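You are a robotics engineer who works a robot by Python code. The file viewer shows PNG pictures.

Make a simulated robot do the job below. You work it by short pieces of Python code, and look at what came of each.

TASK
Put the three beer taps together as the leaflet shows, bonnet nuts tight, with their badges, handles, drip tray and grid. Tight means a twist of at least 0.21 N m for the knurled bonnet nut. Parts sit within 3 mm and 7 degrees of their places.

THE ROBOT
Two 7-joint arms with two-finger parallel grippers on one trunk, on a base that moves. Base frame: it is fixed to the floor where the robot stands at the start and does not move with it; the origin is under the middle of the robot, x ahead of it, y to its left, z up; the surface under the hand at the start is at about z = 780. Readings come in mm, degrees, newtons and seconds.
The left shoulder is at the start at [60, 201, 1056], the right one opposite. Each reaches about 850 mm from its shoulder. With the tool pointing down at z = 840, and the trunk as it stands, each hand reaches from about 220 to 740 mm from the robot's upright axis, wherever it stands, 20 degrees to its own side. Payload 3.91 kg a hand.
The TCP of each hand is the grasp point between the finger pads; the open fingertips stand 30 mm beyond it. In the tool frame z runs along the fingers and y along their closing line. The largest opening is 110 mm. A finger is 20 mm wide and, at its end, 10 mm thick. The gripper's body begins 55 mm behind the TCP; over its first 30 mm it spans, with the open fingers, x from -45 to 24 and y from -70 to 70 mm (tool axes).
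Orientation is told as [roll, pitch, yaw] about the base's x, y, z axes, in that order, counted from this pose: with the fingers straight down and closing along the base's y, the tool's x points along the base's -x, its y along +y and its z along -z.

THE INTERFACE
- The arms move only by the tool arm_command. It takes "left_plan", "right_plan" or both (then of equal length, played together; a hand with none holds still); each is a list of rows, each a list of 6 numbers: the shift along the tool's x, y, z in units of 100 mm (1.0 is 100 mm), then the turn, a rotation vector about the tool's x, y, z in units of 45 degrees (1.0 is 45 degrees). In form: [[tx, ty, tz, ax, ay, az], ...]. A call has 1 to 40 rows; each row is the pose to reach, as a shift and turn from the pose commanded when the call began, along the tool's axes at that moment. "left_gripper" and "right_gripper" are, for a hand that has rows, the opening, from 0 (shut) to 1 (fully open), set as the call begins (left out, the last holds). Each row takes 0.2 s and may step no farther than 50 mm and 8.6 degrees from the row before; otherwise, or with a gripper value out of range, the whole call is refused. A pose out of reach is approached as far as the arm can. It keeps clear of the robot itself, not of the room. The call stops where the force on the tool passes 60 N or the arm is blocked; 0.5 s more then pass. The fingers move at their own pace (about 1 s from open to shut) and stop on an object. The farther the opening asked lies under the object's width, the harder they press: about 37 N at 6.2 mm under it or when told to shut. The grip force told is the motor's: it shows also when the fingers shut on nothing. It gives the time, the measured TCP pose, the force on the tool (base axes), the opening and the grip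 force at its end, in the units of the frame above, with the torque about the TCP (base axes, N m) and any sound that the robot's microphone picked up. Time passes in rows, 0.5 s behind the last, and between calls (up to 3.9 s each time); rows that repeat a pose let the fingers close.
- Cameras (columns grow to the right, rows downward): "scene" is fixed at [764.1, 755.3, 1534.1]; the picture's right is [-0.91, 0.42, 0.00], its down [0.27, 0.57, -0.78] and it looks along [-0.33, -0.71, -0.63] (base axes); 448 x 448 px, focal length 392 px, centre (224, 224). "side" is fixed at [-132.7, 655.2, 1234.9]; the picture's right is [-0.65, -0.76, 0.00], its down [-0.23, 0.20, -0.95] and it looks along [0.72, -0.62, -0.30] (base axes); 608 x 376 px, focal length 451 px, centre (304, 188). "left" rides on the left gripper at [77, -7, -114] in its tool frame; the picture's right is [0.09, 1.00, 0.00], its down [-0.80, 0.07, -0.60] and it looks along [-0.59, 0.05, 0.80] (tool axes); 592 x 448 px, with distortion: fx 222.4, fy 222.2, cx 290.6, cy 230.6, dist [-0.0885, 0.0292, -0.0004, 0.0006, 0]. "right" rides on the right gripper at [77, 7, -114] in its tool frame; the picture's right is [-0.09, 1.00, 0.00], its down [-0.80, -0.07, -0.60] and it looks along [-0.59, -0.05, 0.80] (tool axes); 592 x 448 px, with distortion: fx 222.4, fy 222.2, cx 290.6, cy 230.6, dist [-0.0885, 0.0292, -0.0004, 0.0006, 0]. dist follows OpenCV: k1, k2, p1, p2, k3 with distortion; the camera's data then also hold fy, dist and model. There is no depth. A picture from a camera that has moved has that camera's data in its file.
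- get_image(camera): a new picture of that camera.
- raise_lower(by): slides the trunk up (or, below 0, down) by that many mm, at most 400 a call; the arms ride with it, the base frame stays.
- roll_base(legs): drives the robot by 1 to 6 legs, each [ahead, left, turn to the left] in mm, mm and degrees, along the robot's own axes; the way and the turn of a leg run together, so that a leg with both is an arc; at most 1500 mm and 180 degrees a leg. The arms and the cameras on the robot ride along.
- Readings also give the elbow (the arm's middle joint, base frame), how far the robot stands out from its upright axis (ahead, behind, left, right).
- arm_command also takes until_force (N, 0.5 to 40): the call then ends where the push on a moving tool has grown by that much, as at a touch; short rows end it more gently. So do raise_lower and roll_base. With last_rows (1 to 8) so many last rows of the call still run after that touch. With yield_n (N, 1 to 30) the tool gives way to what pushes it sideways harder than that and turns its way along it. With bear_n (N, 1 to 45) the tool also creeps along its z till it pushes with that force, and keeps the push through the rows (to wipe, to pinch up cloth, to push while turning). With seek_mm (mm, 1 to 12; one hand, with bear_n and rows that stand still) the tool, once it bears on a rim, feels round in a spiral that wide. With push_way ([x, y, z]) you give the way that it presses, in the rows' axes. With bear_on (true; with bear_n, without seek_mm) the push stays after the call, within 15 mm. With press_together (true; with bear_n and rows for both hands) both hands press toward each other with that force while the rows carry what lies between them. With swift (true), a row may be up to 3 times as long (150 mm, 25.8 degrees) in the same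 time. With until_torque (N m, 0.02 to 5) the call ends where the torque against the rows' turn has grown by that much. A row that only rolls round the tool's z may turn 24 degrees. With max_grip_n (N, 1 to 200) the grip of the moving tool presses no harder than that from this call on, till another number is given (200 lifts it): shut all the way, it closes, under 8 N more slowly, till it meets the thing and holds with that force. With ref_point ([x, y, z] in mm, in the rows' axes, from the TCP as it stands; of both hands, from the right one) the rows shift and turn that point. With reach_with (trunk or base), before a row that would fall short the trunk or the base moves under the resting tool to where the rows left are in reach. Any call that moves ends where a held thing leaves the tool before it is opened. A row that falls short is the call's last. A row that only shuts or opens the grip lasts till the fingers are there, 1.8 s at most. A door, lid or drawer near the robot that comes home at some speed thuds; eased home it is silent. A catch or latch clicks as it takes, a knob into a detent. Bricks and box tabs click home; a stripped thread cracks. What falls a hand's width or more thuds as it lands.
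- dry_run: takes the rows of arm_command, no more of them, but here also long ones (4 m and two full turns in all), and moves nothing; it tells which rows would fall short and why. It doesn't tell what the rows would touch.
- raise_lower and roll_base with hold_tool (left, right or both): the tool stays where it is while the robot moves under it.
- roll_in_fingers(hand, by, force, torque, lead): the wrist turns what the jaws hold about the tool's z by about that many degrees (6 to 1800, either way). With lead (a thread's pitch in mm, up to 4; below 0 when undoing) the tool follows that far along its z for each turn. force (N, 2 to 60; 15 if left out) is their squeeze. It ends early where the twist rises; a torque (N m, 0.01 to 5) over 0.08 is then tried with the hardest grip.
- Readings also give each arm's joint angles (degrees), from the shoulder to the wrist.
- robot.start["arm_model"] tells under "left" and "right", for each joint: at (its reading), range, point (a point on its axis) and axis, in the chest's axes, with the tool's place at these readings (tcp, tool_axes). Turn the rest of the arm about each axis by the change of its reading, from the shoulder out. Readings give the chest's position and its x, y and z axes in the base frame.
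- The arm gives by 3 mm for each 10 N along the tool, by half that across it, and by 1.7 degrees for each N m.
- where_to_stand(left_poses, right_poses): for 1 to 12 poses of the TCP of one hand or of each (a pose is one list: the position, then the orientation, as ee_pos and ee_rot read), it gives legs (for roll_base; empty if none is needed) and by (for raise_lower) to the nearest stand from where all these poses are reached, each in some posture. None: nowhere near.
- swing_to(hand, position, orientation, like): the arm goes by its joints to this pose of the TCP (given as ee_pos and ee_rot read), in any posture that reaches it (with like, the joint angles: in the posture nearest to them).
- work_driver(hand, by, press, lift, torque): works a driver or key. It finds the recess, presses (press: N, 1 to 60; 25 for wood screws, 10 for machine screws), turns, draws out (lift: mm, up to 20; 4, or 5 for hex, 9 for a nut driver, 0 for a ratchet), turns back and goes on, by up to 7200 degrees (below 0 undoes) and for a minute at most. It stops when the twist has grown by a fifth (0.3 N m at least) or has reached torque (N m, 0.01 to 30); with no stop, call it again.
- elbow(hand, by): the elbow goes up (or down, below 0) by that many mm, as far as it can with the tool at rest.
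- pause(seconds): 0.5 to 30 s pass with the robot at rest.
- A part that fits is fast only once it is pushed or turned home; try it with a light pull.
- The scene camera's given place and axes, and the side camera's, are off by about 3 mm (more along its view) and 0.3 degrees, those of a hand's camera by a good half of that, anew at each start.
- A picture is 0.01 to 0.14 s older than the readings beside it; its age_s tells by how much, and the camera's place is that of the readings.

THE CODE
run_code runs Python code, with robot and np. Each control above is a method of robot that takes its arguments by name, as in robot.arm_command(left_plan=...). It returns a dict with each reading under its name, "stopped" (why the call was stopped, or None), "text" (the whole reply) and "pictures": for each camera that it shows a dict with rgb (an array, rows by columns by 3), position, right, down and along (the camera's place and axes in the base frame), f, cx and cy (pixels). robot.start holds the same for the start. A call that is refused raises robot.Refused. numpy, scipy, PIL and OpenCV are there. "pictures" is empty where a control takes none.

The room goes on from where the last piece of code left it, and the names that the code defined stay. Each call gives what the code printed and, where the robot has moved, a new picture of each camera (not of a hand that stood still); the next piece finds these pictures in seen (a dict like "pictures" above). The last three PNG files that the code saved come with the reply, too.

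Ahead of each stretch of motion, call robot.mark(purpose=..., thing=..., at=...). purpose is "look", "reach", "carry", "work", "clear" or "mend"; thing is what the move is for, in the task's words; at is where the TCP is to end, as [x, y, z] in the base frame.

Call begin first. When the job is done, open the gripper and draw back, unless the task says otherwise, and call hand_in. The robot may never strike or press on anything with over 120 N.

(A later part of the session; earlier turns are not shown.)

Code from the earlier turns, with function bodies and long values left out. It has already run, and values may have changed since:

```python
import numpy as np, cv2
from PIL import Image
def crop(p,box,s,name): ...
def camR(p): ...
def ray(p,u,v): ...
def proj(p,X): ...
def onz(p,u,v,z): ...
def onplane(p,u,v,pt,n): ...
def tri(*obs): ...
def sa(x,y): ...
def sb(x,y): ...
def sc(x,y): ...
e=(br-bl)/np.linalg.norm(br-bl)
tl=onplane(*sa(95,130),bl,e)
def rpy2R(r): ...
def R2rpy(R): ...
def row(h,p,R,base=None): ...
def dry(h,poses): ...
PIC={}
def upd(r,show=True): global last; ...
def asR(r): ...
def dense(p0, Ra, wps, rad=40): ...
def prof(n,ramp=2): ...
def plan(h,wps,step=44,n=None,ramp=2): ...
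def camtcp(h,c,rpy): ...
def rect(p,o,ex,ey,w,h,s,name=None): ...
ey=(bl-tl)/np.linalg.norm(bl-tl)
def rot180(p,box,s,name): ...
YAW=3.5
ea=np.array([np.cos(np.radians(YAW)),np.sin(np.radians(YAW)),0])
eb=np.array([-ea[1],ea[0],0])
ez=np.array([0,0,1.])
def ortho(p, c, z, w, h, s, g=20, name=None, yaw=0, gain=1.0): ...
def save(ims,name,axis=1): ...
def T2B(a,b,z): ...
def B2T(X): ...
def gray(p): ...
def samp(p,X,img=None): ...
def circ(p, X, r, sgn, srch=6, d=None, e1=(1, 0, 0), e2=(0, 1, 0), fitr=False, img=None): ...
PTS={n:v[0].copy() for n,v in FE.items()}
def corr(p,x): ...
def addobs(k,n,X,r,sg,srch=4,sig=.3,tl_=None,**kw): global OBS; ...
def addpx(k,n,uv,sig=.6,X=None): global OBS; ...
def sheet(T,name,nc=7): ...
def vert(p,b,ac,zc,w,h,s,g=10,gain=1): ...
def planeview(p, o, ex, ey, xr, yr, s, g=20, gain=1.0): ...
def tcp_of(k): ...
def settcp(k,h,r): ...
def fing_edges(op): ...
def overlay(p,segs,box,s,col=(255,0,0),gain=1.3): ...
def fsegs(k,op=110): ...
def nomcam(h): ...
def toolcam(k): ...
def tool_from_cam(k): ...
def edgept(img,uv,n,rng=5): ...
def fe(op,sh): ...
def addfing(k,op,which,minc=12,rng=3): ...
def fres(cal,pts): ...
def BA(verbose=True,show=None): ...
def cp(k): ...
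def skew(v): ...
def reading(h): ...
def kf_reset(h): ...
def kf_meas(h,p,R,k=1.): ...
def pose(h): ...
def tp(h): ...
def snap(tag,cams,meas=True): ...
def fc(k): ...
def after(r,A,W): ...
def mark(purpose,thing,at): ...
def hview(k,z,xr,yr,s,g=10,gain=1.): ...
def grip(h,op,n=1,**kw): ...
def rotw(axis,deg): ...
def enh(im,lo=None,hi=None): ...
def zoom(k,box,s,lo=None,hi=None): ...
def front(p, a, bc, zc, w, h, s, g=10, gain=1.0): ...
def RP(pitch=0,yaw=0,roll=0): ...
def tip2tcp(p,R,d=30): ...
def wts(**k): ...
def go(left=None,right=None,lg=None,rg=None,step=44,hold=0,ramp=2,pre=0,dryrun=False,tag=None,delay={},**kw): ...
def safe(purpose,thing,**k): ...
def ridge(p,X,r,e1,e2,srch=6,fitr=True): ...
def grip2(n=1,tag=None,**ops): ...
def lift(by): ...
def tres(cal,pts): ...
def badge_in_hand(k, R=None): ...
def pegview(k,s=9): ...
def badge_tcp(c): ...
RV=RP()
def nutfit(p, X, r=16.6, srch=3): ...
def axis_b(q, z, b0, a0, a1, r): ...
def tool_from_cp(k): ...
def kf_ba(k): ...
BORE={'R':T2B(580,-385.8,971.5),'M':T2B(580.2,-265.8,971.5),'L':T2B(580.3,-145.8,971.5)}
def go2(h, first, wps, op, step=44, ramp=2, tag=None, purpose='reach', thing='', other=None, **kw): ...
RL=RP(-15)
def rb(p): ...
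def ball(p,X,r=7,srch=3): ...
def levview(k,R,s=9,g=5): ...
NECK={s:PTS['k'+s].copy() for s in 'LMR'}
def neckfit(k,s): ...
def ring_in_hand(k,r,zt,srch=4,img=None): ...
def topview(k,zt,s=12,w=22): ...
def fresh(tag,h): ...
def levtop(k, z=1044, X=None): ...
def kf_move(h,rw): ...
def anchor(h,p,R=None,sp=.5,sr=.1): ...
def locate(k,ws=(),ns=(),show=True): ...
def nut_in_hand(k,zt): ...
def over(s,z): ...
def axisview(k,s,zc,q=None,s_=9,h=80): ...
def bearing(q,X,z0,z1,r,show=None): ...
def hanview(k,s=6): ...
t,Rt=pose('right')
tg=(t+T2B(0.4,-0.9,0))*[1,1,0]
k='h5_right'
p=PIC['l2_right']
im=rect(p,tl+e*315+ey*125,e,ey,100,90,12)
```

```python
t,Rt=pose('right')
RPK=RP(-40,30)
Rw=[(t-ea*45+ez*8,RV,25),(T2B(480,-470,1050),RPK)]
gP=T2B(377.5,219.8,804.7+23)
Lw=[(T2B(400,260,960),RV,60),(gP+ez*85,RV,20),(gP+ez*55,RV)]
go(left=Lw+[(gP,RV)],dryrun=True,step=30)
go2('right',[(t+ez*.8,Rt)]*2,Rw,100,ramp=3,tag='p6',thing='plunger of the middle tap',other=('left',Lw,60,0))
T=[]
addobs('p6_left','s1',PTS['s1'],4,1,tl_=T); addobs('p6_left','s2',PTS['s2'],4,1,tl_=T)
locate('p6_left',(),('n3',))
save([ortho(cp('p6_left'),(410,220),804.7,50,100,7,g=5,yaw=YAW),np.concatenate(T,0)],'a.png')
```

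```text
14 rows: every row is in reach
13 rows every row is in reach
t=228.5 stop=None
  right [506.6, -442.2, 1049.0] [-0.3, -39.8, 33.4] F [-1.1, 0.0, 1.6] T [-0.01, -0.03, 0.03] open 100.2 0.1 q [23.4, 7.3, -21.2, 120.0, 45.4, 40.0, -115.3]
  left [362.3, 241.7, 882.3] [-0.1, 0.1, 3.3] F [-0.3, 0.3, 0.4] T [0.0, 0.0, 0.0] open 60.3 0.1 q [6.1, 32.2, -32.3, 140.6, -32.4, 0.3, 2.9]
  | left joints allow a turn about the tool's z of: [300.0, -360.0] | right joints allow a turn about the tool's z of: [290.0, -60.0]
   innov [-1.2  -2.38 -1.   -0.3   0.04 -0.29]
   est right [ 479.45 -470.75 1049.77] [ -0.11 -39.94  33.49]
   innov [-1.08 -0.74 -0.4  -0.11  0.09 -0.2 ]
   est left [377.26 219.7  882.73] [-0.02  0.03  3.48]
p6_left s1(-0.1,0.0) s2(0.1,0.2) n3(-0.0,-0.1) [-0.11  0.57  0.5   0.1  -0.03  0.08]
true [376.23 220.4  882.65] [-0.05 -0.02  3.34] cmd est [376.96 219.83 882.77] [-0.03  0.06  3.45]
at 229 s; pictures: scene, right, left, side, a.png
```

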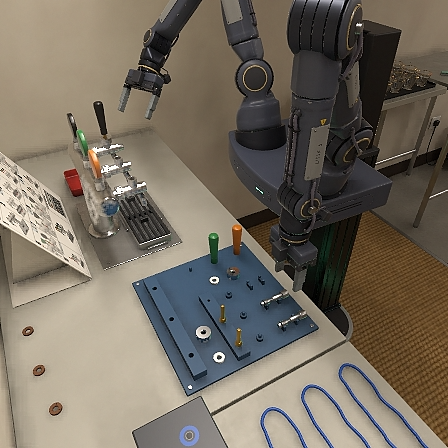

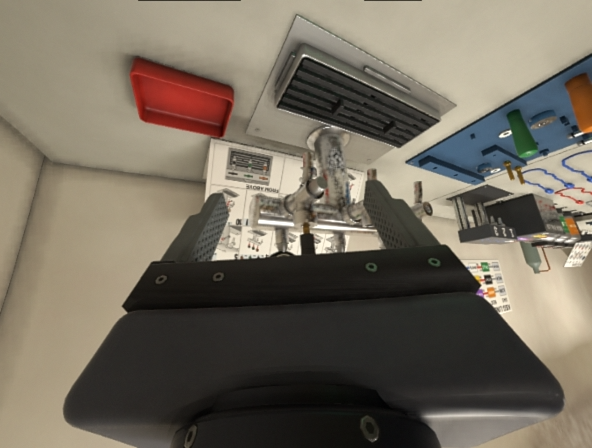

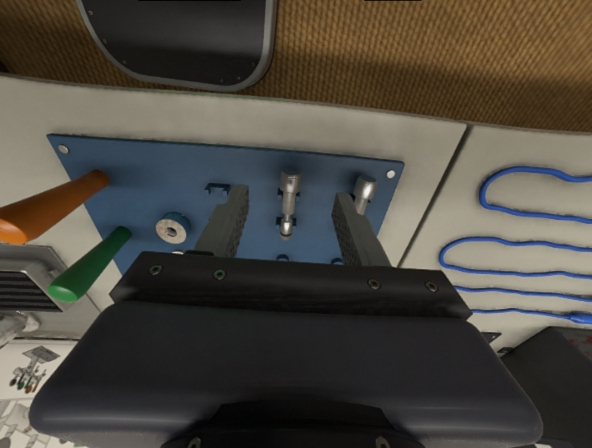

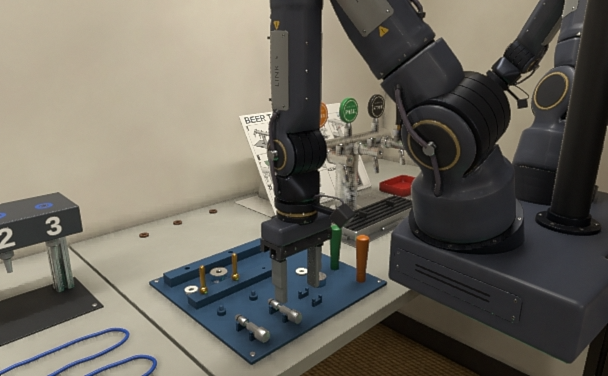

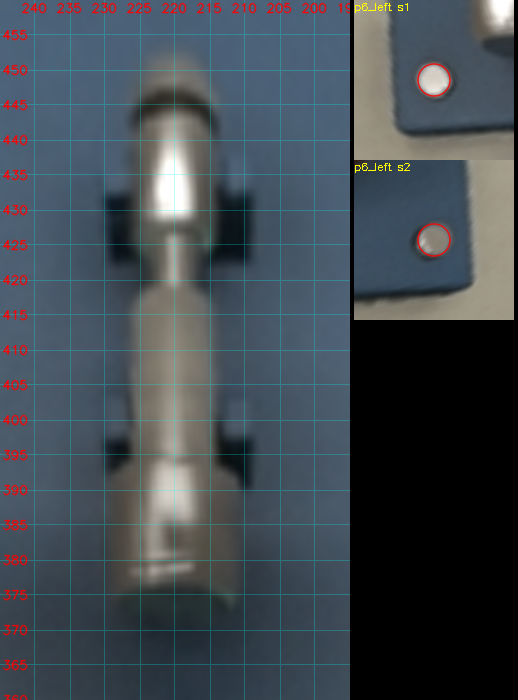

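```python
RPL=RP(10); gP=T2B(376.8,220.0,804.7)-RPL[:,2]*22.5
safe('reach','plunger of the middle tap',left=[(gP+ez*25,RPL,12),(gP,RPL)],lg=36,step=15,ramp=3,tag='p7')
addobs('p7_left','s1',PTS['s1'],4,1); addobs('p7_left','s2',PTS['s2'],4,1)
t,R=locate('p7_left'); print(B2T(gP))
save([ortho(cp('p7_left'),(395,220),804.7,60,70,8,g=5,yaw=YAW,gain=1.5)],'a.png')
```

```text
9 rows: every row is in reach
t=230.7 stop=None
  left [366.8, 242.6, 826.1] [0.0, 9.8, 3.4] F [-0.2, -0.2, 0.7] T [0.02, 0.02, -0.03] open 36.3 0.1 q [10.1, 46.4, -26.6, 130.8, -29.2, 6.0, 4.9]
  | left joints allow a turn about the tool's z of: [220.0, -270.0]
   innov [ 0.23 -0.23 -0.76  0.01 -0.2  -0.1 ]
   est left [380.82 219.99 826.71] [0.   9.97 3.49]
p7_left s1(0.1,0.0) s2(-0.0,-0.0) [ 0.19  0.01 -0.57 -0.01  0.01 -0.02]
true [381.5  219.99 828.12] [0.12 9.79 3.36] cmd est [380.98 220.03 826.76] [0.01 9.94 3.48]
[380.71 220.   826.86]
at 231 s; pictures: scene, left, side, a.png
```

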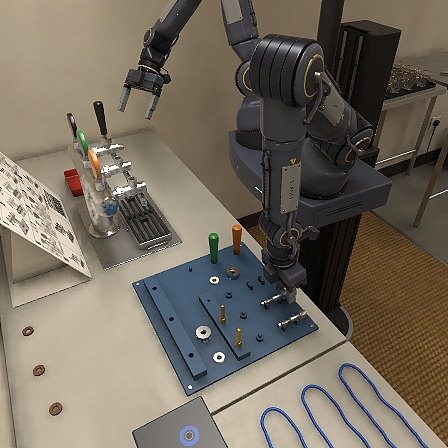

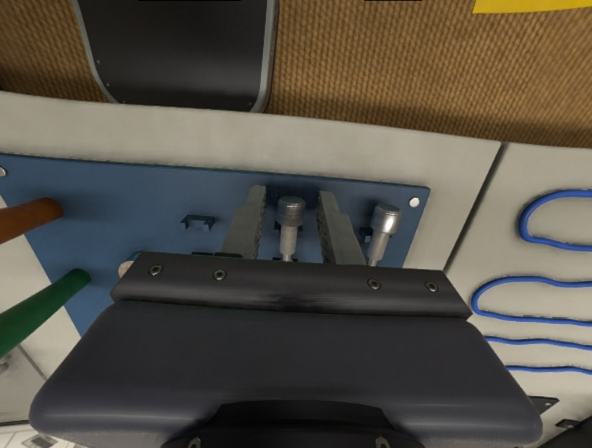

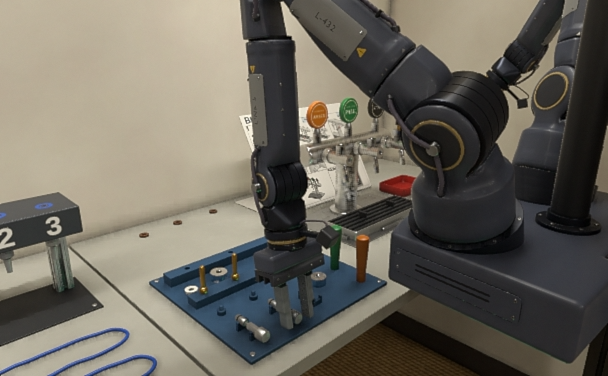

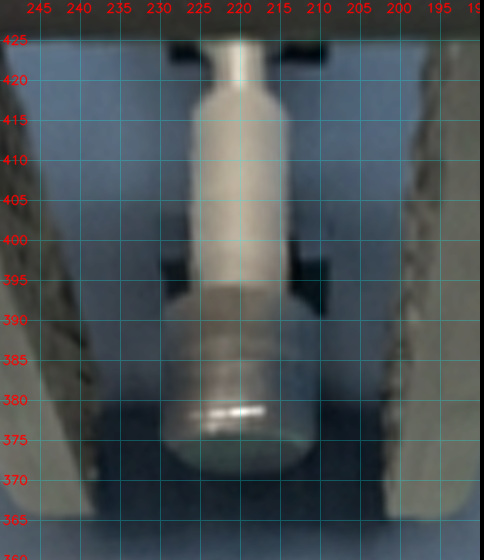

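```python
t,Rt=pose('left')
go(left=[(t-ea*.9,Rt)],lg=0,hold=3,ramp=0,tag='p8')
addobs('p8_left','s1',PTS['s1'],4,1); addobs('p8_left','s2',PTS['s2'],4,1)
tt,Rh=locate('p8_left')
zt=(B2T(tt)[2]*2+pose('left')[0][2])/3
plT=Rh.T@(T2B(449.7,B2T(tt)[1],804.7)-T2B(B2T(tt)[0],B2T(tt)[1],zt)); plD=Rh.T@ea; plT[1]=0; print(plT,B2T(Rh@plT))
Rhold=RP(R2rpy(Rh)[1])
t,Rt=pose('left'); hov=BORE['M']-ea*10-Rhold@plT
W=[(t+ez*70+ea*3,Rhold,30),(T2B(420,130,985),Rhold,60),(T2B(462,-262,995),Rhold,30),(hov,Rhold)]
r=safe('carry','plunger of the middle tap',left=W,step=32,ramp=4,tag='p9')
snap('p9',['right','side','scene'],meas=False)
t,Rt=pose('left'); print('tip',B2T(t+Rt@plT),'dir',B2T(Rt@plD)*57.3)
def plview(k): return planeview(toolcam(k),Rhold.T@T2B(0,0,-22.5),-Rhold.T@eb,-Rhold.T@ea,(-25,25),(-45,20),8,5,1.5)
save([plview(k) for k in('p8_left','p9_left')],'a.png')
save([overlay(cp('p9_right'),[[t+Rt@plT,t+Rt@(plT-75*plD)],[BORE['M'],BORE['M']+ea*30]],(340,150,460,240),8)],'b.png')
```

```text
t=232.0 stop=None
  left [367.2, 242.3, 826.6] [0.1, 9.9, 3.4] F [-0.1, -0.6, 0.7] T [-0.03, -0.04, 0.02] open 17.6 36.7 q [10.0, 46.6, -26.7, 130.9, -29.1, 5.8, 5.0]
  | left joints allow a turn about the tool's z of: [220.0, -270.0]
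   innov [ 1.26 -0.52 -0.16  0.09 -0.04 -0.1 ]
   est left [380.22 219.99 826.73] [0.02 9.93 3.48]
p8_left s1(0.1,-0.0) s2(-0.0,-0.0) [ 0.25 -0.17 -0.25 -0.02 -0.03  0.  ]
true [380.94 219.3  827.69] [0.23 9.87 3.37] cmd est [380.33 219.95 826.79] [0.03 9.92 3.47]
[-71.63   0.    10.57] [ 68.76  -0.11 -22.69]
24 rows: every row is in reach
t=237.9 stop=None
  left [515.4, -235.6, 994.5] [0.1, 9.9, 3.4] F [0.6, 0.0, -0.8] T [-0.05, 0.02, 0.02] open 17.6 37.4 q [-46.2, 61.9, -2.9, 74.5, -4.6, 64.5, 52.1]
  | left joints allow a turn about the tool's z of: [250.0, -150.0]
   innov [-1.34 -0.91  0.31  0.1   0.03 -0.12]
   est left [ 501.1  -265.91  994.2 ] [0.01 9.87 3.47]
tip [ 569.32 -266.08  971.75] dir [57.3   0.1   0.01]
at 238 s; pictures: scene, left, side, a.png, b.png
```

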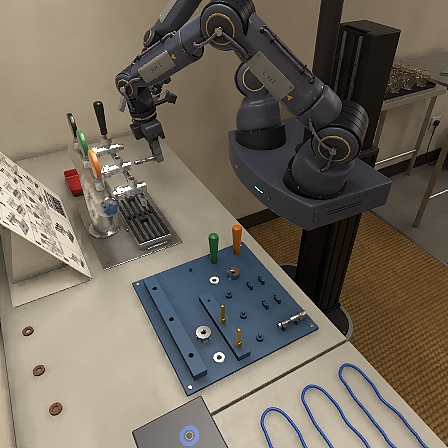

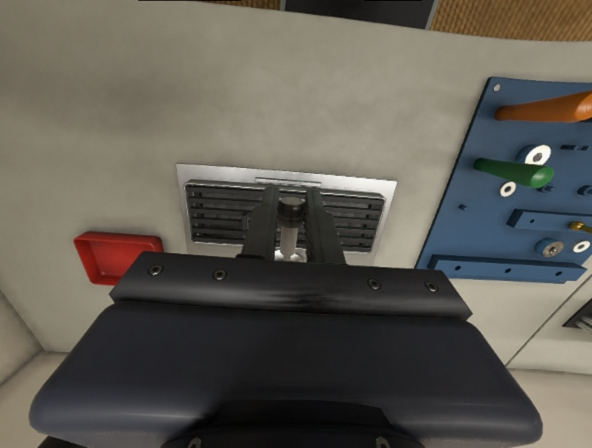

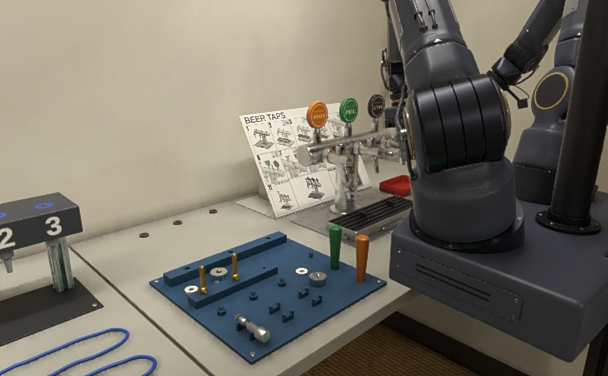

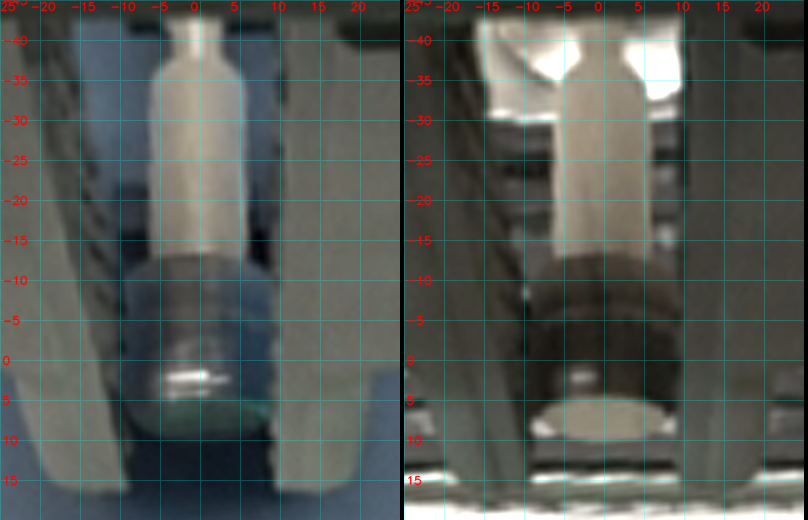

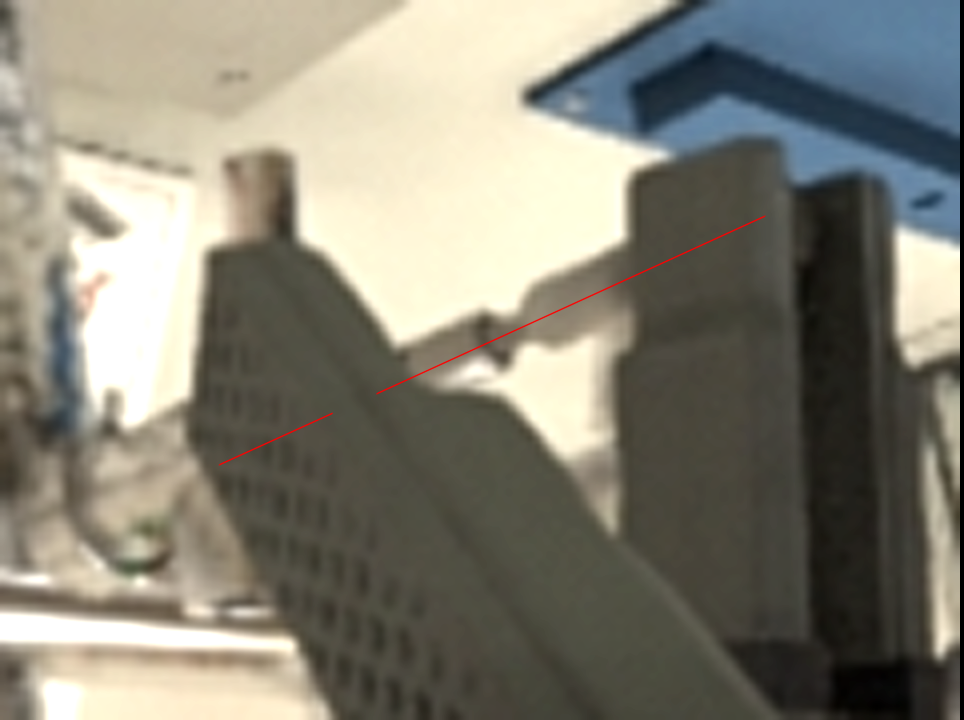

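```python
t,Rt=pose('left'); e0=BORE['M']+eb*.4-Rt@plT
mark('carry','plunger of the middle tap',e0+ea*58.9)
r=go(left=[(e0-ea*5,Rt,2),(e0+ea*62,Rt)],step=5,ramp=2,until_force=10,tag='p10')
print('seat expected',B2T(e0+ea*58.9),'read',B2T(reading('left')[0]))
snap('p10',['scene'])
save([zoom('p10_scene',(85,125,155,195),8),plview('p10_left')],'a.png')
```

```text
t=241.6 stop=None
  left [586.3, -229.6, 993.4] [0.3, 10.1, 3.3] F [-4.1, -0.1, -1.3] T [-0.03, 0.09, -0.02] open 17.6 37.0 q [-40.7, 68.8, -3.6, 58.4, -5.5, 73.1, 46.2]
  | left joints allow a turn about the tool's z of: [240.0, -150.0]
   innov [-2.27  0.22 -0.78  0.27  0.25 -0.18]
   est left [ 573.09 -265.35  993.97] [0.03 9.89 3.41]
seat expected [ 570.34 -265.32  994.18] read [ 571.19 -264.96  993.4 ]
at 242 s; pictures: scene, left, side, a.png
```

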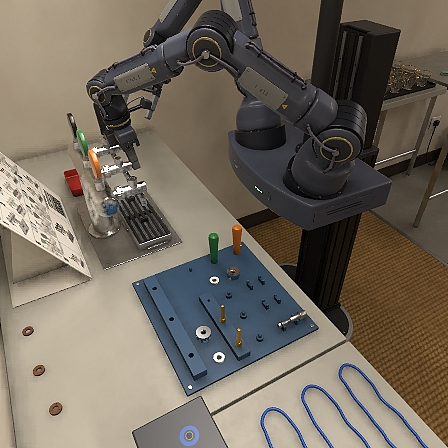

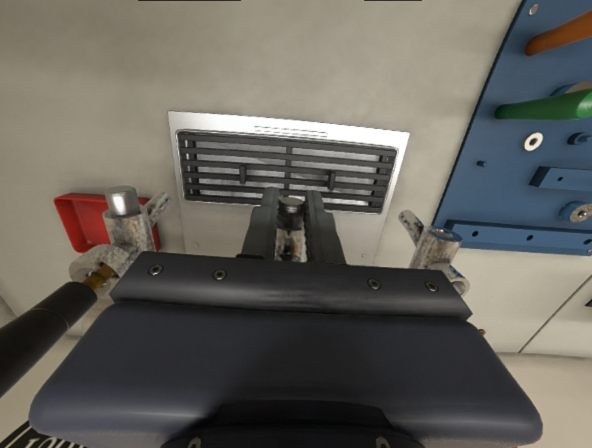

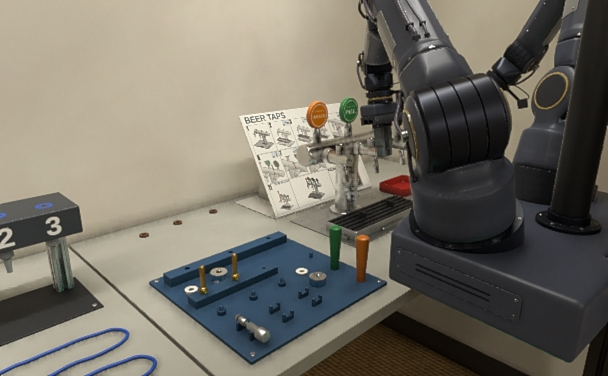

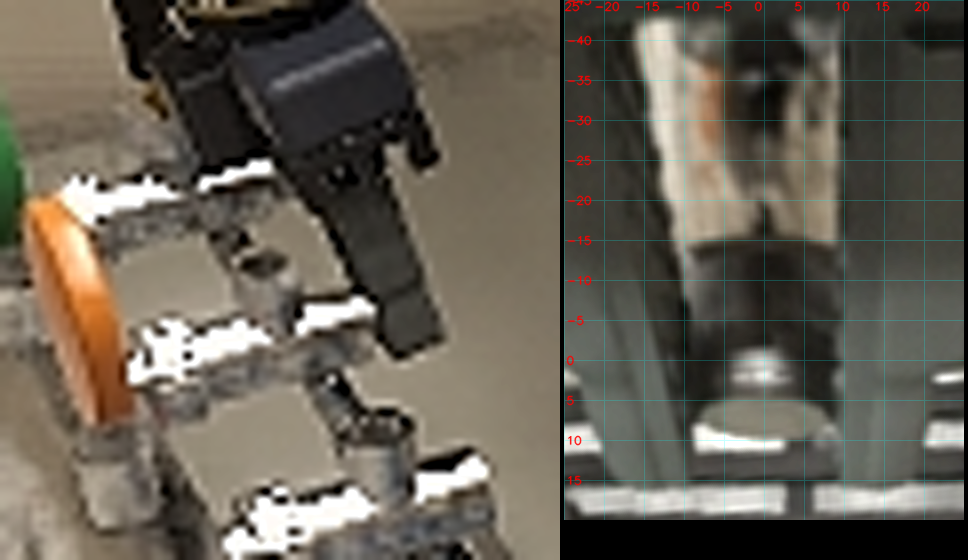

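```python
t,Rt=pose('left'); gL=T2B(550.6,219.5,851)-RL[:,2]*18
go2('left',[(t-ea*2,Rt)]*2,[(t-ea*32+ez*30,Rt,20),(T2B(515,0,1020),RP(-5),100),(T2B(530,215,960),RL,40),(gL-RL[:,2]*45,RL)],36,ramp=3,tag='v5',thing='lever of the middle tap')
k='v5_left'; c,uv,rr,tile=ball(cp(k),PTS['v2']); addpx(k,'v2',uv,.4); c,uv,rr,tile2=ball(cp(k),PTS['v3']); addpx(k,'v3',uv,.4)
t,R=locate(k,('w1','w3'),()); print(B2T(PTS['v2']),B2T(PTS['v3']))
save([front(cp(k),550.6,219.5,835,40,90,8,g=5),np.concatenate([tile,tile2],0)],'a.png')
```

```text
19 rows every row is in reach
t=245.8 stop=None
  left [521.7, 253.5, 913.1] [-0.2, -15.0, 3.4] F [0.2, 0.5, 0.6] T [0.02, 0.05, 0.01] open 35.8 0.1 q [7.3, 31.1, -19.3, 122.6, -26.6, 6.5, 4.4]
  | left joints allow a turn about the tool's z of: [220.0, -260.0]
   innov [ 1.8   1.79  1.25 -0.19 -0.01 -0.15]
   est left [534.61 219.66 911.99] [ -0.01 -15.     3.48]
v5_left v2(0.1,-0.1) v3(0.2,0.0) w1(-0.0,0.1) w3(-0.2,-0.0) [-0.09 -0.02 -0.53 -0.03  0.03  0.01]
true [535.38 220.98 913.37] [ -0.19 -14.84   3.38] cmd est [534.78 219.8  912.11] [ -0.01 -14.99   3.46]
[550.41 219.62 811.89] [550.09 289.42 812.71]
at 246 s; pictures: scene, left, side, a.png
```

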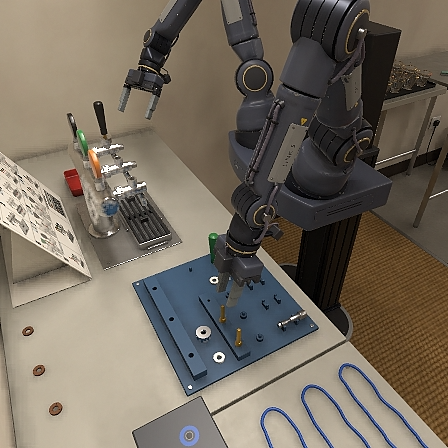

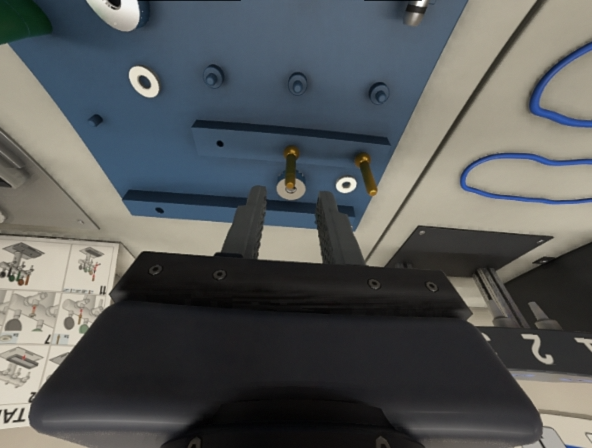

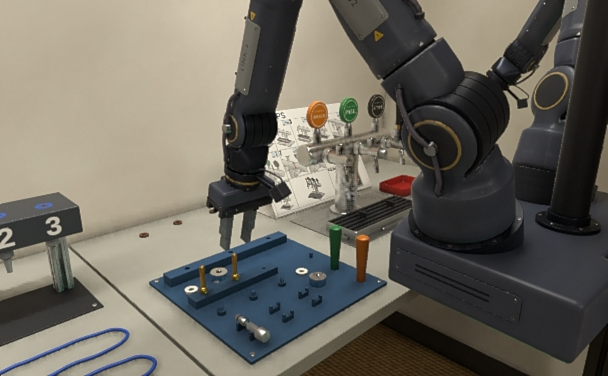

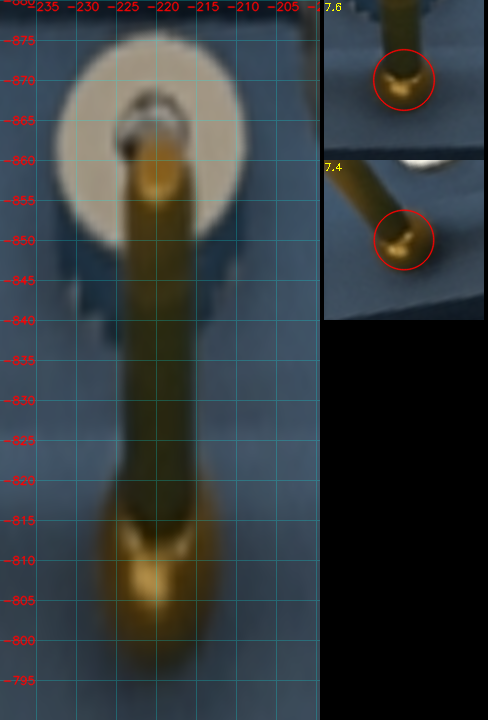

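```python
RL2=RP(-10); gL=T2B(550.3,219.2,850.5)-RL2[:,2]*18
safe('reach','lever of the middle tap',left=[(gL,RL2)],step=16,ramp=3)
grip2(left=0,tag='v6')
k='v6_left'; c,uv,rr,tile=ball(cp(k),PTS['v3']); addpx(k,'v3',uv,.4)
tt,Rh=locate(k,('w1','w3'),())
balT=Rh.T@(PTS['v2']-tt); print(balT,B2T(Rh@balT)); balT[1]=0
RLh=RP(R2rpy(Rh)[1])
t,Rt=pose('left'); hov=NECK['M']+ez*33-RLh@balT
W=[(t+ez*70,RLh,25),(T2B(548,130,1030),RLh,60),(T2B(590,-190,1122),RLh,40),(hov+ez*30,RLh,20),(hov,RLh)]
r=safe('carry','lever of the middle tap',left=W,step=36,ramp=4,tag='v7')
k='v7_left'; print([B2T(neckfit(k,s)-NECK[s]) for s in 'ML'],tp('left'))
t,Rt=pose('left'); print('ball',B2T(t+Rt@balT))
save([levview('v6_left',RL2),levview(k,RL2),ortho(fc(k),(612,-265.8),1001.6,50,70,12,g=5,yaw=YAW,gain=1.3)],'a.png')
```

```text
4 rows: every row is in reach
t=247.0 stop=None
  left [531.5, 251.5, 868.4] [-0.1, -10.0, 3.5] F [0.5, -0.7, -0.6] T [-0.01, -0.02, 0.01] open 35.8 0.0 q [9.0, 40.2, -17.9, 116.3, -25.4, 8.4, 4.9]
  | left joints allow a turn about the tool's z of: [220.0, -260.0]
   innov [-1.27 -0.7   0.17 -0.1  -0.01 -0.02]
   est left [547.03 219.14 868.22] [ -0.01 -10.     3.5 ]
t=248.5 stop=None
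  left [531.4, 251.3, 868.5] [0.3, -9.9, 3.5] F [-0.4, 0.8, 1.4] T [0.04, 0.05, 0.02] open 7.4 37.0 q [8.5, 40.4, -18.3, 116.2, -25.3, 8.5, 5.2]
  | left joints allow a turn about the tool's z of: [220.0, -260.0]
v6_left v3(0.2,0.1) w1(0.0,0.0) w3(-0.0,-0.0) [ 0.35  0.09 -0.22  0.01 -0.04 -0.02]
true [546.03 218.8  870.54] [ 0.21 -9.91  3.42] cmd est [546.94 219.1  868.45] [ 0.01 -9.99  3.5 ]
[ 5.76  0.57 58.56] [  4.4    0.78 -58.68]
22 rows: every row is in reach
t=253.7 stop=None
  left [621.8, -229.7, 1091.4] [0.2, -9.9, 3.5] F [-0.2, 0.1, 0.6] T [-0.01, 0.0, 0.01] open 7.4 37.2 q [-45.8, 58.5, -3.7, 60.5, -19.9, 69.3, 53.7]
  | left joints allow a turn about the tool's z of: [240.0, -150.0]
   innov [ 0.46 -1.57 -1.84  0.2   0.02  0.03]
   est left [ 606.32 -265.89 1092.84] [ 0.04 -9.9   3.5 ]
[array([-1.07,  0.46,  0.  ]), array([-1.7 ,  0.55,  0.  ])] (array([ 606.38, -265.9 , 1092.69]), array([ 0.05, -9.9 ,  3.49]))
ball [ 610.78 -265.85 1034.01]
at 254 s; pictures: scene, left, side, a.png
```

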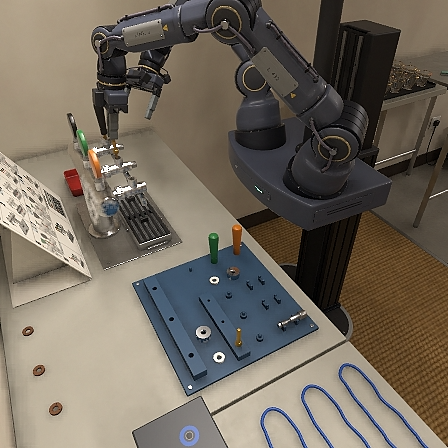

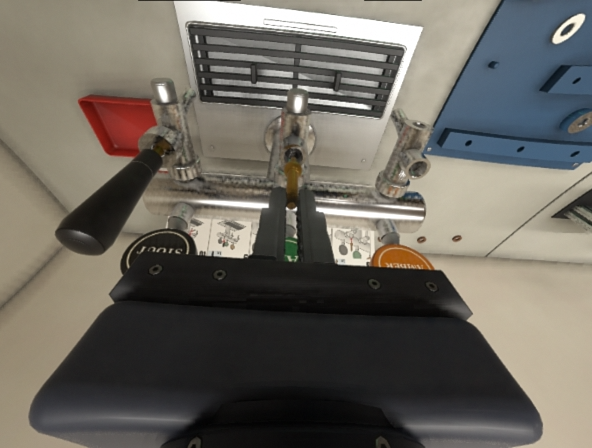

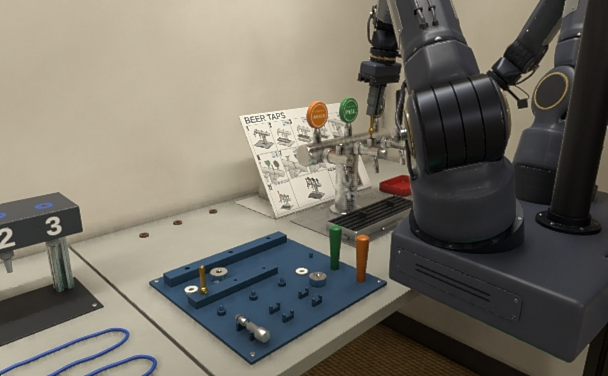

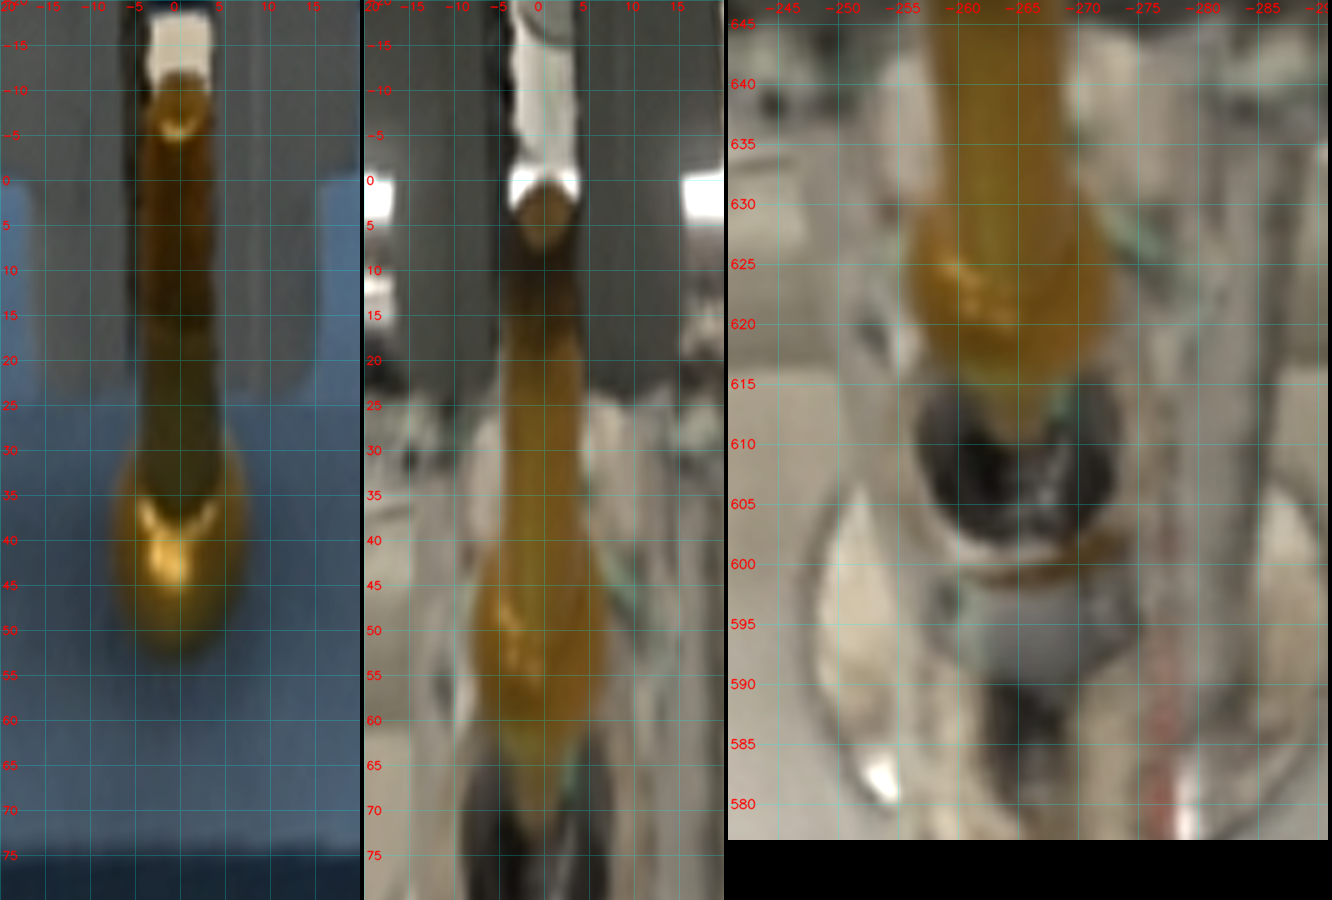

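```python
t,Rt=pose('left'); tg=(t+T2B(-0.6,0.3,0))*[1,1,0]
mark('carry','lever of the middle tap',tg+ez*1066)
r=go(left=[(tg+ez*1090,Rt,1),(tg+ez*1060,Rt)],step=4.5,ramp=2,until_force=7,tag='v8')
k='v8_left'; print([B2T(neckfit(k,s)-NECK[s]) for s in 'L'],tp('left'))
snap('v8',['scene','right'],meas=False)
save([levview(k,RL2),ortho(fc(k),(600,-265.8),1001.6,50,80,11,g=5,yaw=YAW,gain=1.3),zoom('v8_scene',(95,120,135,180),12)],'a.png')
```

```text
t=256.5 stop=stopped in row 10 (left hand): the force on the tool changed by as much as was asked; the commanded pose now lies on the row's line, as far along as the tool got
  left [620.8, -229.1, 1064.4] [-0.1, -9.8, 3.5] F [-0.5, -0.8, 0.6] T [-0.03, 0.08, -0.02] open 7.4 37.3 q [-45.4, 59.8, -4.1, 63.3, -20.1, 65.2, 54.5]
  | left joints allow a turn about the tool's z of: [240.0, -150.0] | stopped in row 10 (left hand): the force on the tool changed by as much as was asked; the commanded pose now lies on the row's line, as far along as the tool got
   est left [ 605.66 -266.57 1064.4 ] [-0.1 -9.8  3.5]
[array([-0.58,  0.19,  0.  ])] (array([ 605.53, -266.17, 1065.24]), array([-0.04, -9.82,  3.49]))
at 256 s; pictures: scene, left, side, a.png
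```

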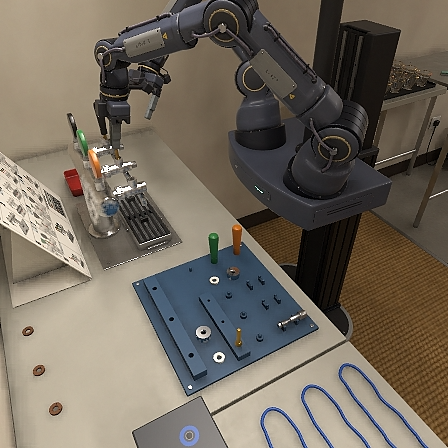

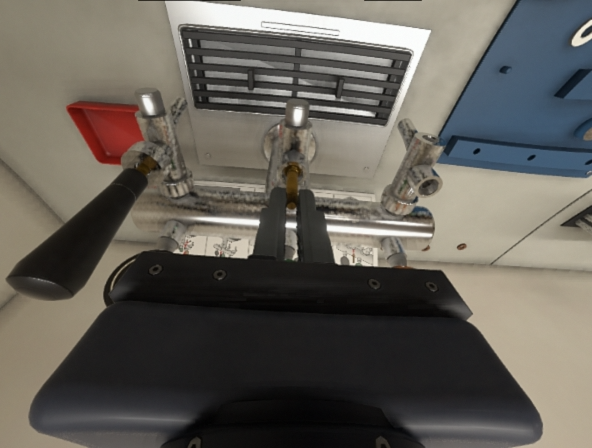

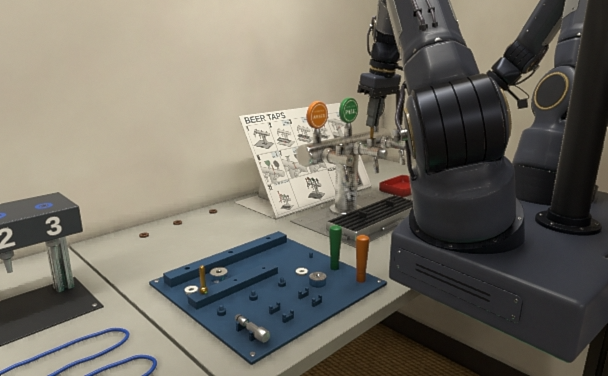

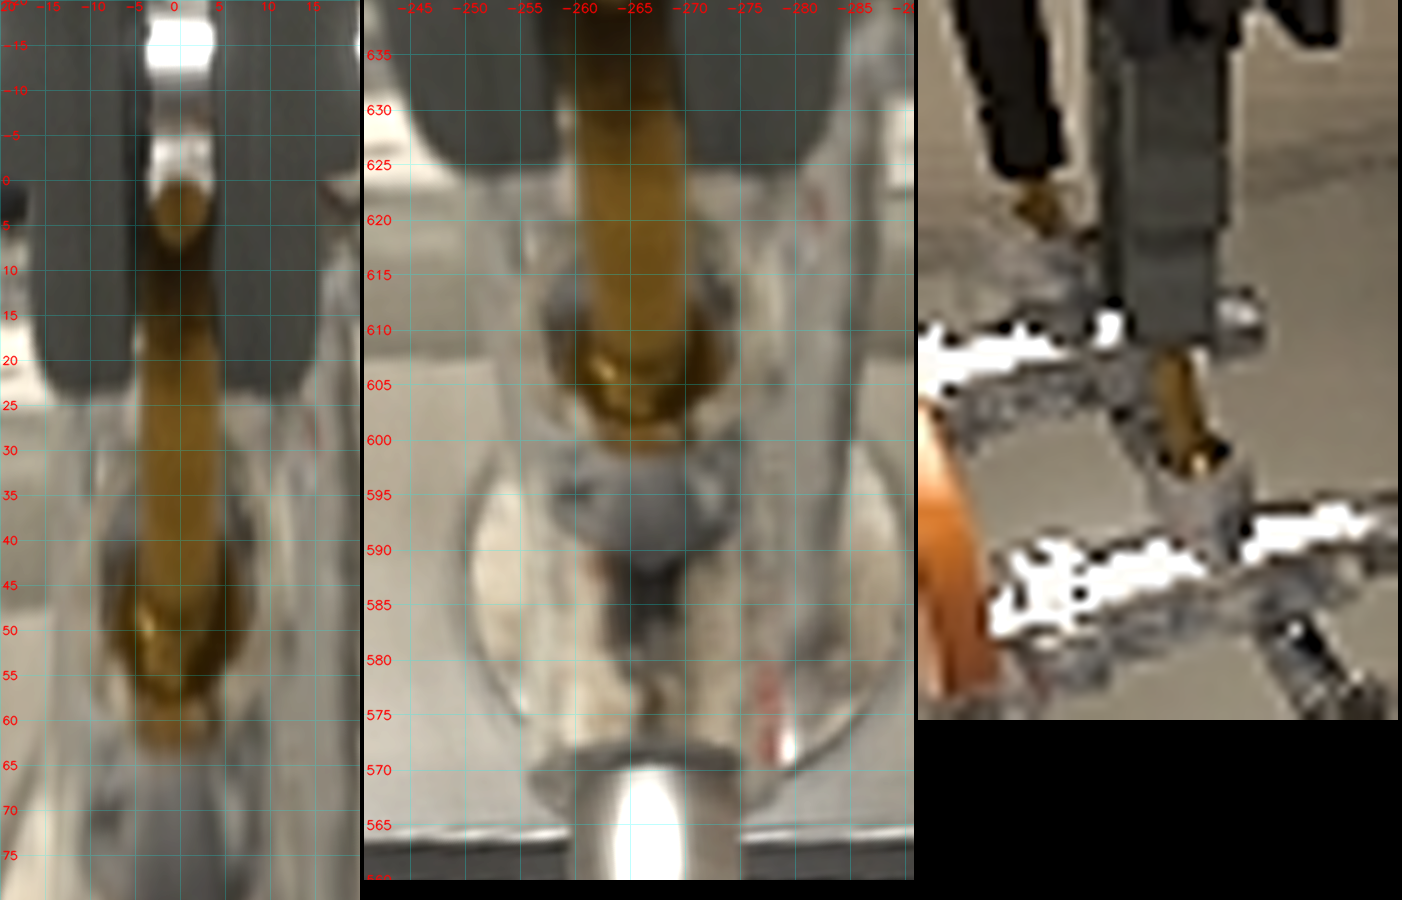

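```python
t,Rt=pose('left'); w=PTS['w1']; gW=np.array([w[0],w[1],819.6])
go2('left',[(t,Rt)]*2,[(t-ea*35+ez*20,Rt,20),(T2B(575,80,1065),RP(-4),90),(T2B(597,284,950),RV,40),(gW+ez*40,RV)],42,ramp=3,tag='w7',thing='washer of the middle tap')
t,R=locate('w7_left',('w1',),('n1',)); print(B2T(PTS['w1']))
snap('w7',['scene','side'])
save([ortho(cp('w7_left'),(597,288),793.6,60,60,8,g=5,yaw=YAW),zoom('w7_scene',(95,120,135,180),10),zoom('w7_side',(355,105,395,165),10)],'a.png')
```

```text
22 rows every row is in reach
t=262.0 stop=None
  left [577.5, 327.1, 856.2] [-0.2, 0.0, 3.8] F [0.1, 0.2, 1.0] T [-0.02, 0.02, 0.01] open 42.4 0.1 q [19.2, 46.8, -12.7, 92.9, -15.7, 32.6, -11.2]
  | left joints allow a turn about the tool's z of: [190.0, -240.0]
   innov [-0.66  3.08 -3.4  -0.2  -0.01  0.3 ]
   est left [596.21 288.93 857.7 ] [-0.12 -0.01  3.59]
w7_left w1(0.0,0.1) n1(-0.2,-0.0) [-0.16  0.2  -0.07  0.03  0.02  0.  ]
true [596.14 289.83 858.57] [-0.18 -0.09  3.71] cmd est [596.04 289.23 857.93] [-0.11 -0.02  3.62]
[596.83 288.13 794.32]
at 262 s; pictures: scene, left, side, a.png
```

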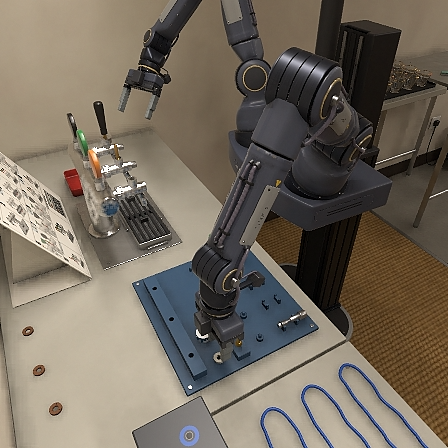

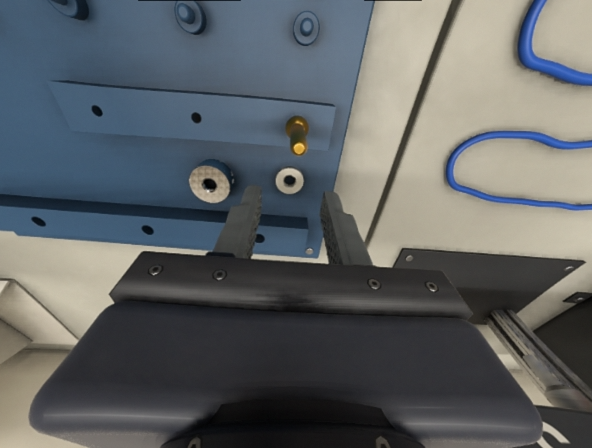

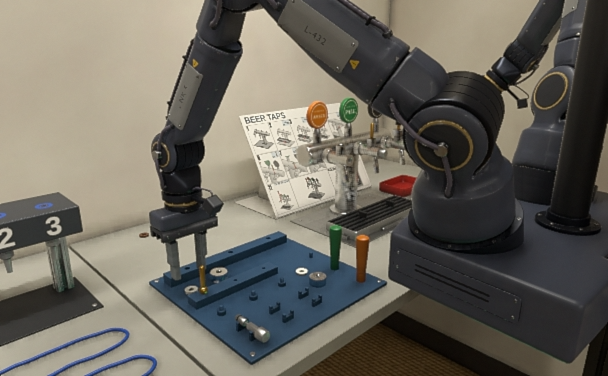

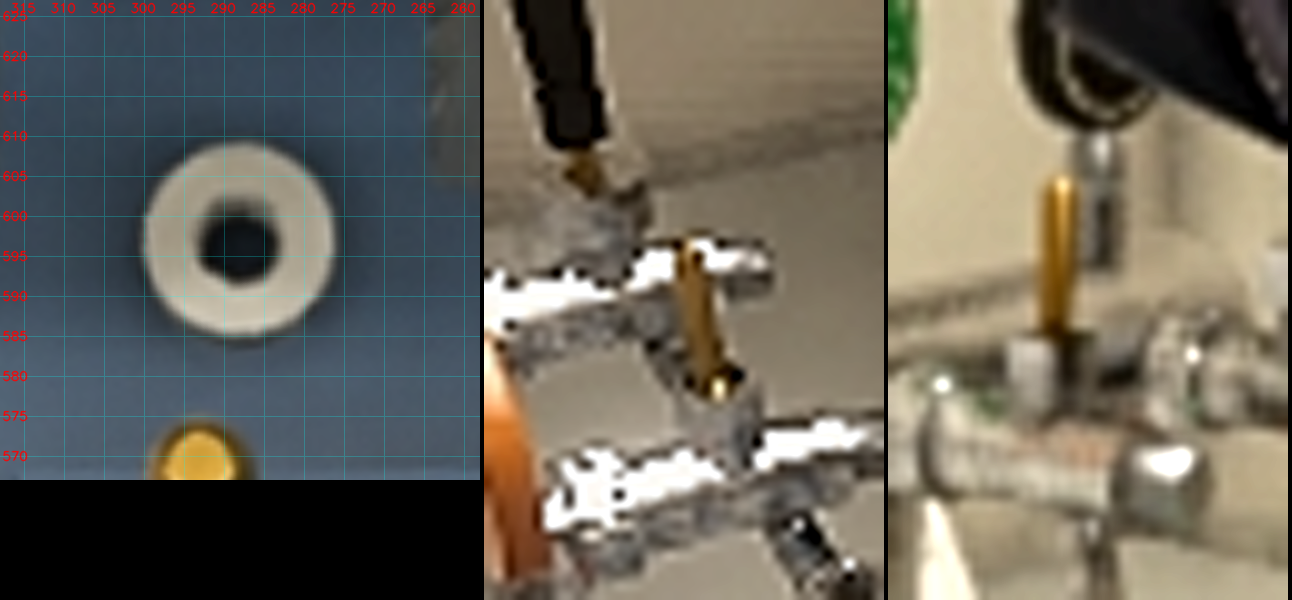

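```python
w=PTS['w1']; gW=np.array([w[0],w[1],819.8])
safe('reach','washer of the middle tap',left=[(gW,RV)],step=11,ramp=3,tag='w8')
t,R=locate('w8_left',('w1',),('n1',)); print(R.T@(PTS['w1']-t),ring_in_hand('w8_left',12,25.5))
```

```text
6 rows: every row is in reach
t=264.1 stop=None
  left [578.9, 323.4, 822.3] [-0.2, 0.0, 3.8] F [-0.6, 0.3, -0.3] T [-0.01, 0.0, 0.0] open 42.4 0.0 q [20.4, 52.0, -12.8, 91.1, -15.7, 28.9, -10.8]
  | left joints allow a turn about the tool's z of: [190.0, -240.0]
   innov [ 0.77 -0.63  2.5  -0.2  -0.01  0.3 ]
   est left [596.89 287.99 820.32] [-0.01 -0.01  3.54]
w8_left w1(0.1,-0.0) n1(0.1,-0.0) [ 0.91 -0.18  0.07 -0.02 -0.08 -0.01]
true [596.93 287.26 822.73] [ 0.02 -0.06  3.7 ] cmd est [596.92 287.69 820.79] [ 0.   -0.03  3.55]
[ 0.14  0.72 28.29] (array([ 1.65,  0.37, 25.5 ]), np.float64(11.601403238654292), np.float64(15.785212648013358))
at 264 s; pictures: scene, left, side
```

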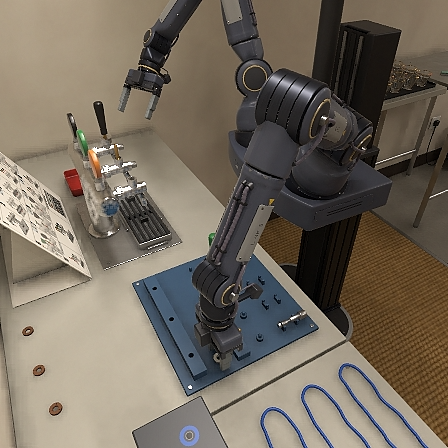

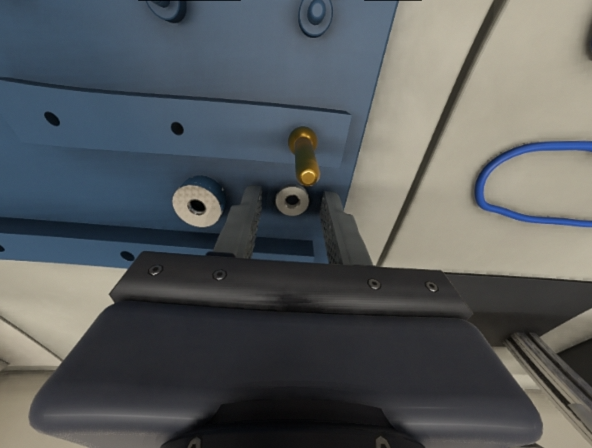

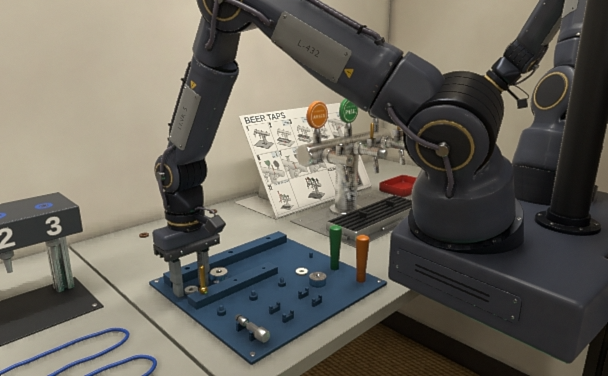

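```python
anchor('left',t,None,.8,.12); t,Rt=pose('left')
go(left=[(t-ez*2.9+eb*.5,RV)],ramp=0)
grip2(left=0,tag='w9')
t,R=locate('w9_left',(),('n1',)); v=R.T@(PTS['w1']-t); print(v,ring_in_hand('w9_left',12,v[2]))
save(topview('w9_left',v[2]),'a.png')
```

```text
t=264.8 stop=None
  left [579.4, 324.7, 818.6] [-0.1, -0.1, 3.8] F [-0.8, 0.5, 0.2] T [-0.05, 0.03, 0.0] open 42.4 0.1 q [20.6, 52.5, -12.8, 90.7, -15.7, 28.8, -10.9]
  | left joints allow a turn about the tool's z of: [190.0, -240.0]
   innov [ 1.15  1.04 -1.23 -0.09 -0.11  0.3 ]
   est left [597.26 288.02 819.49] [-0.03 -0.03  3.58]
t=265.9 stop=None
  left [579.0, 324.4, 818.5] [0.0, 0.1, 3.5] F [-0.1, -1.1, 1.4] T [-0.02, -0.01, -0.01] open 22.3 37.5 q [20.6, 52.6, -12.7, 90.7, -15.8, 28.8, -11.1]
  | left joints allow a turn about the tool's z of: [190.0, -240.0]
w9_left n1(0.1,0.3) [ 0.15  0.68  0.12  0.06 -0.02  0.02]
true [596.9  287.47 819.78] [-0.02 -0.05  3.42] cmd est [597.03 287.85 819.47] [-0.03 -0.02  3.54]
[ 0.19  0.49 25.33] (array([ 0.38, -0.14, 25.33]), np.float64(11.680540625907623), np.float64(9.893603775126243))
at 266 s; pictures: scene, left, side, a.png
```

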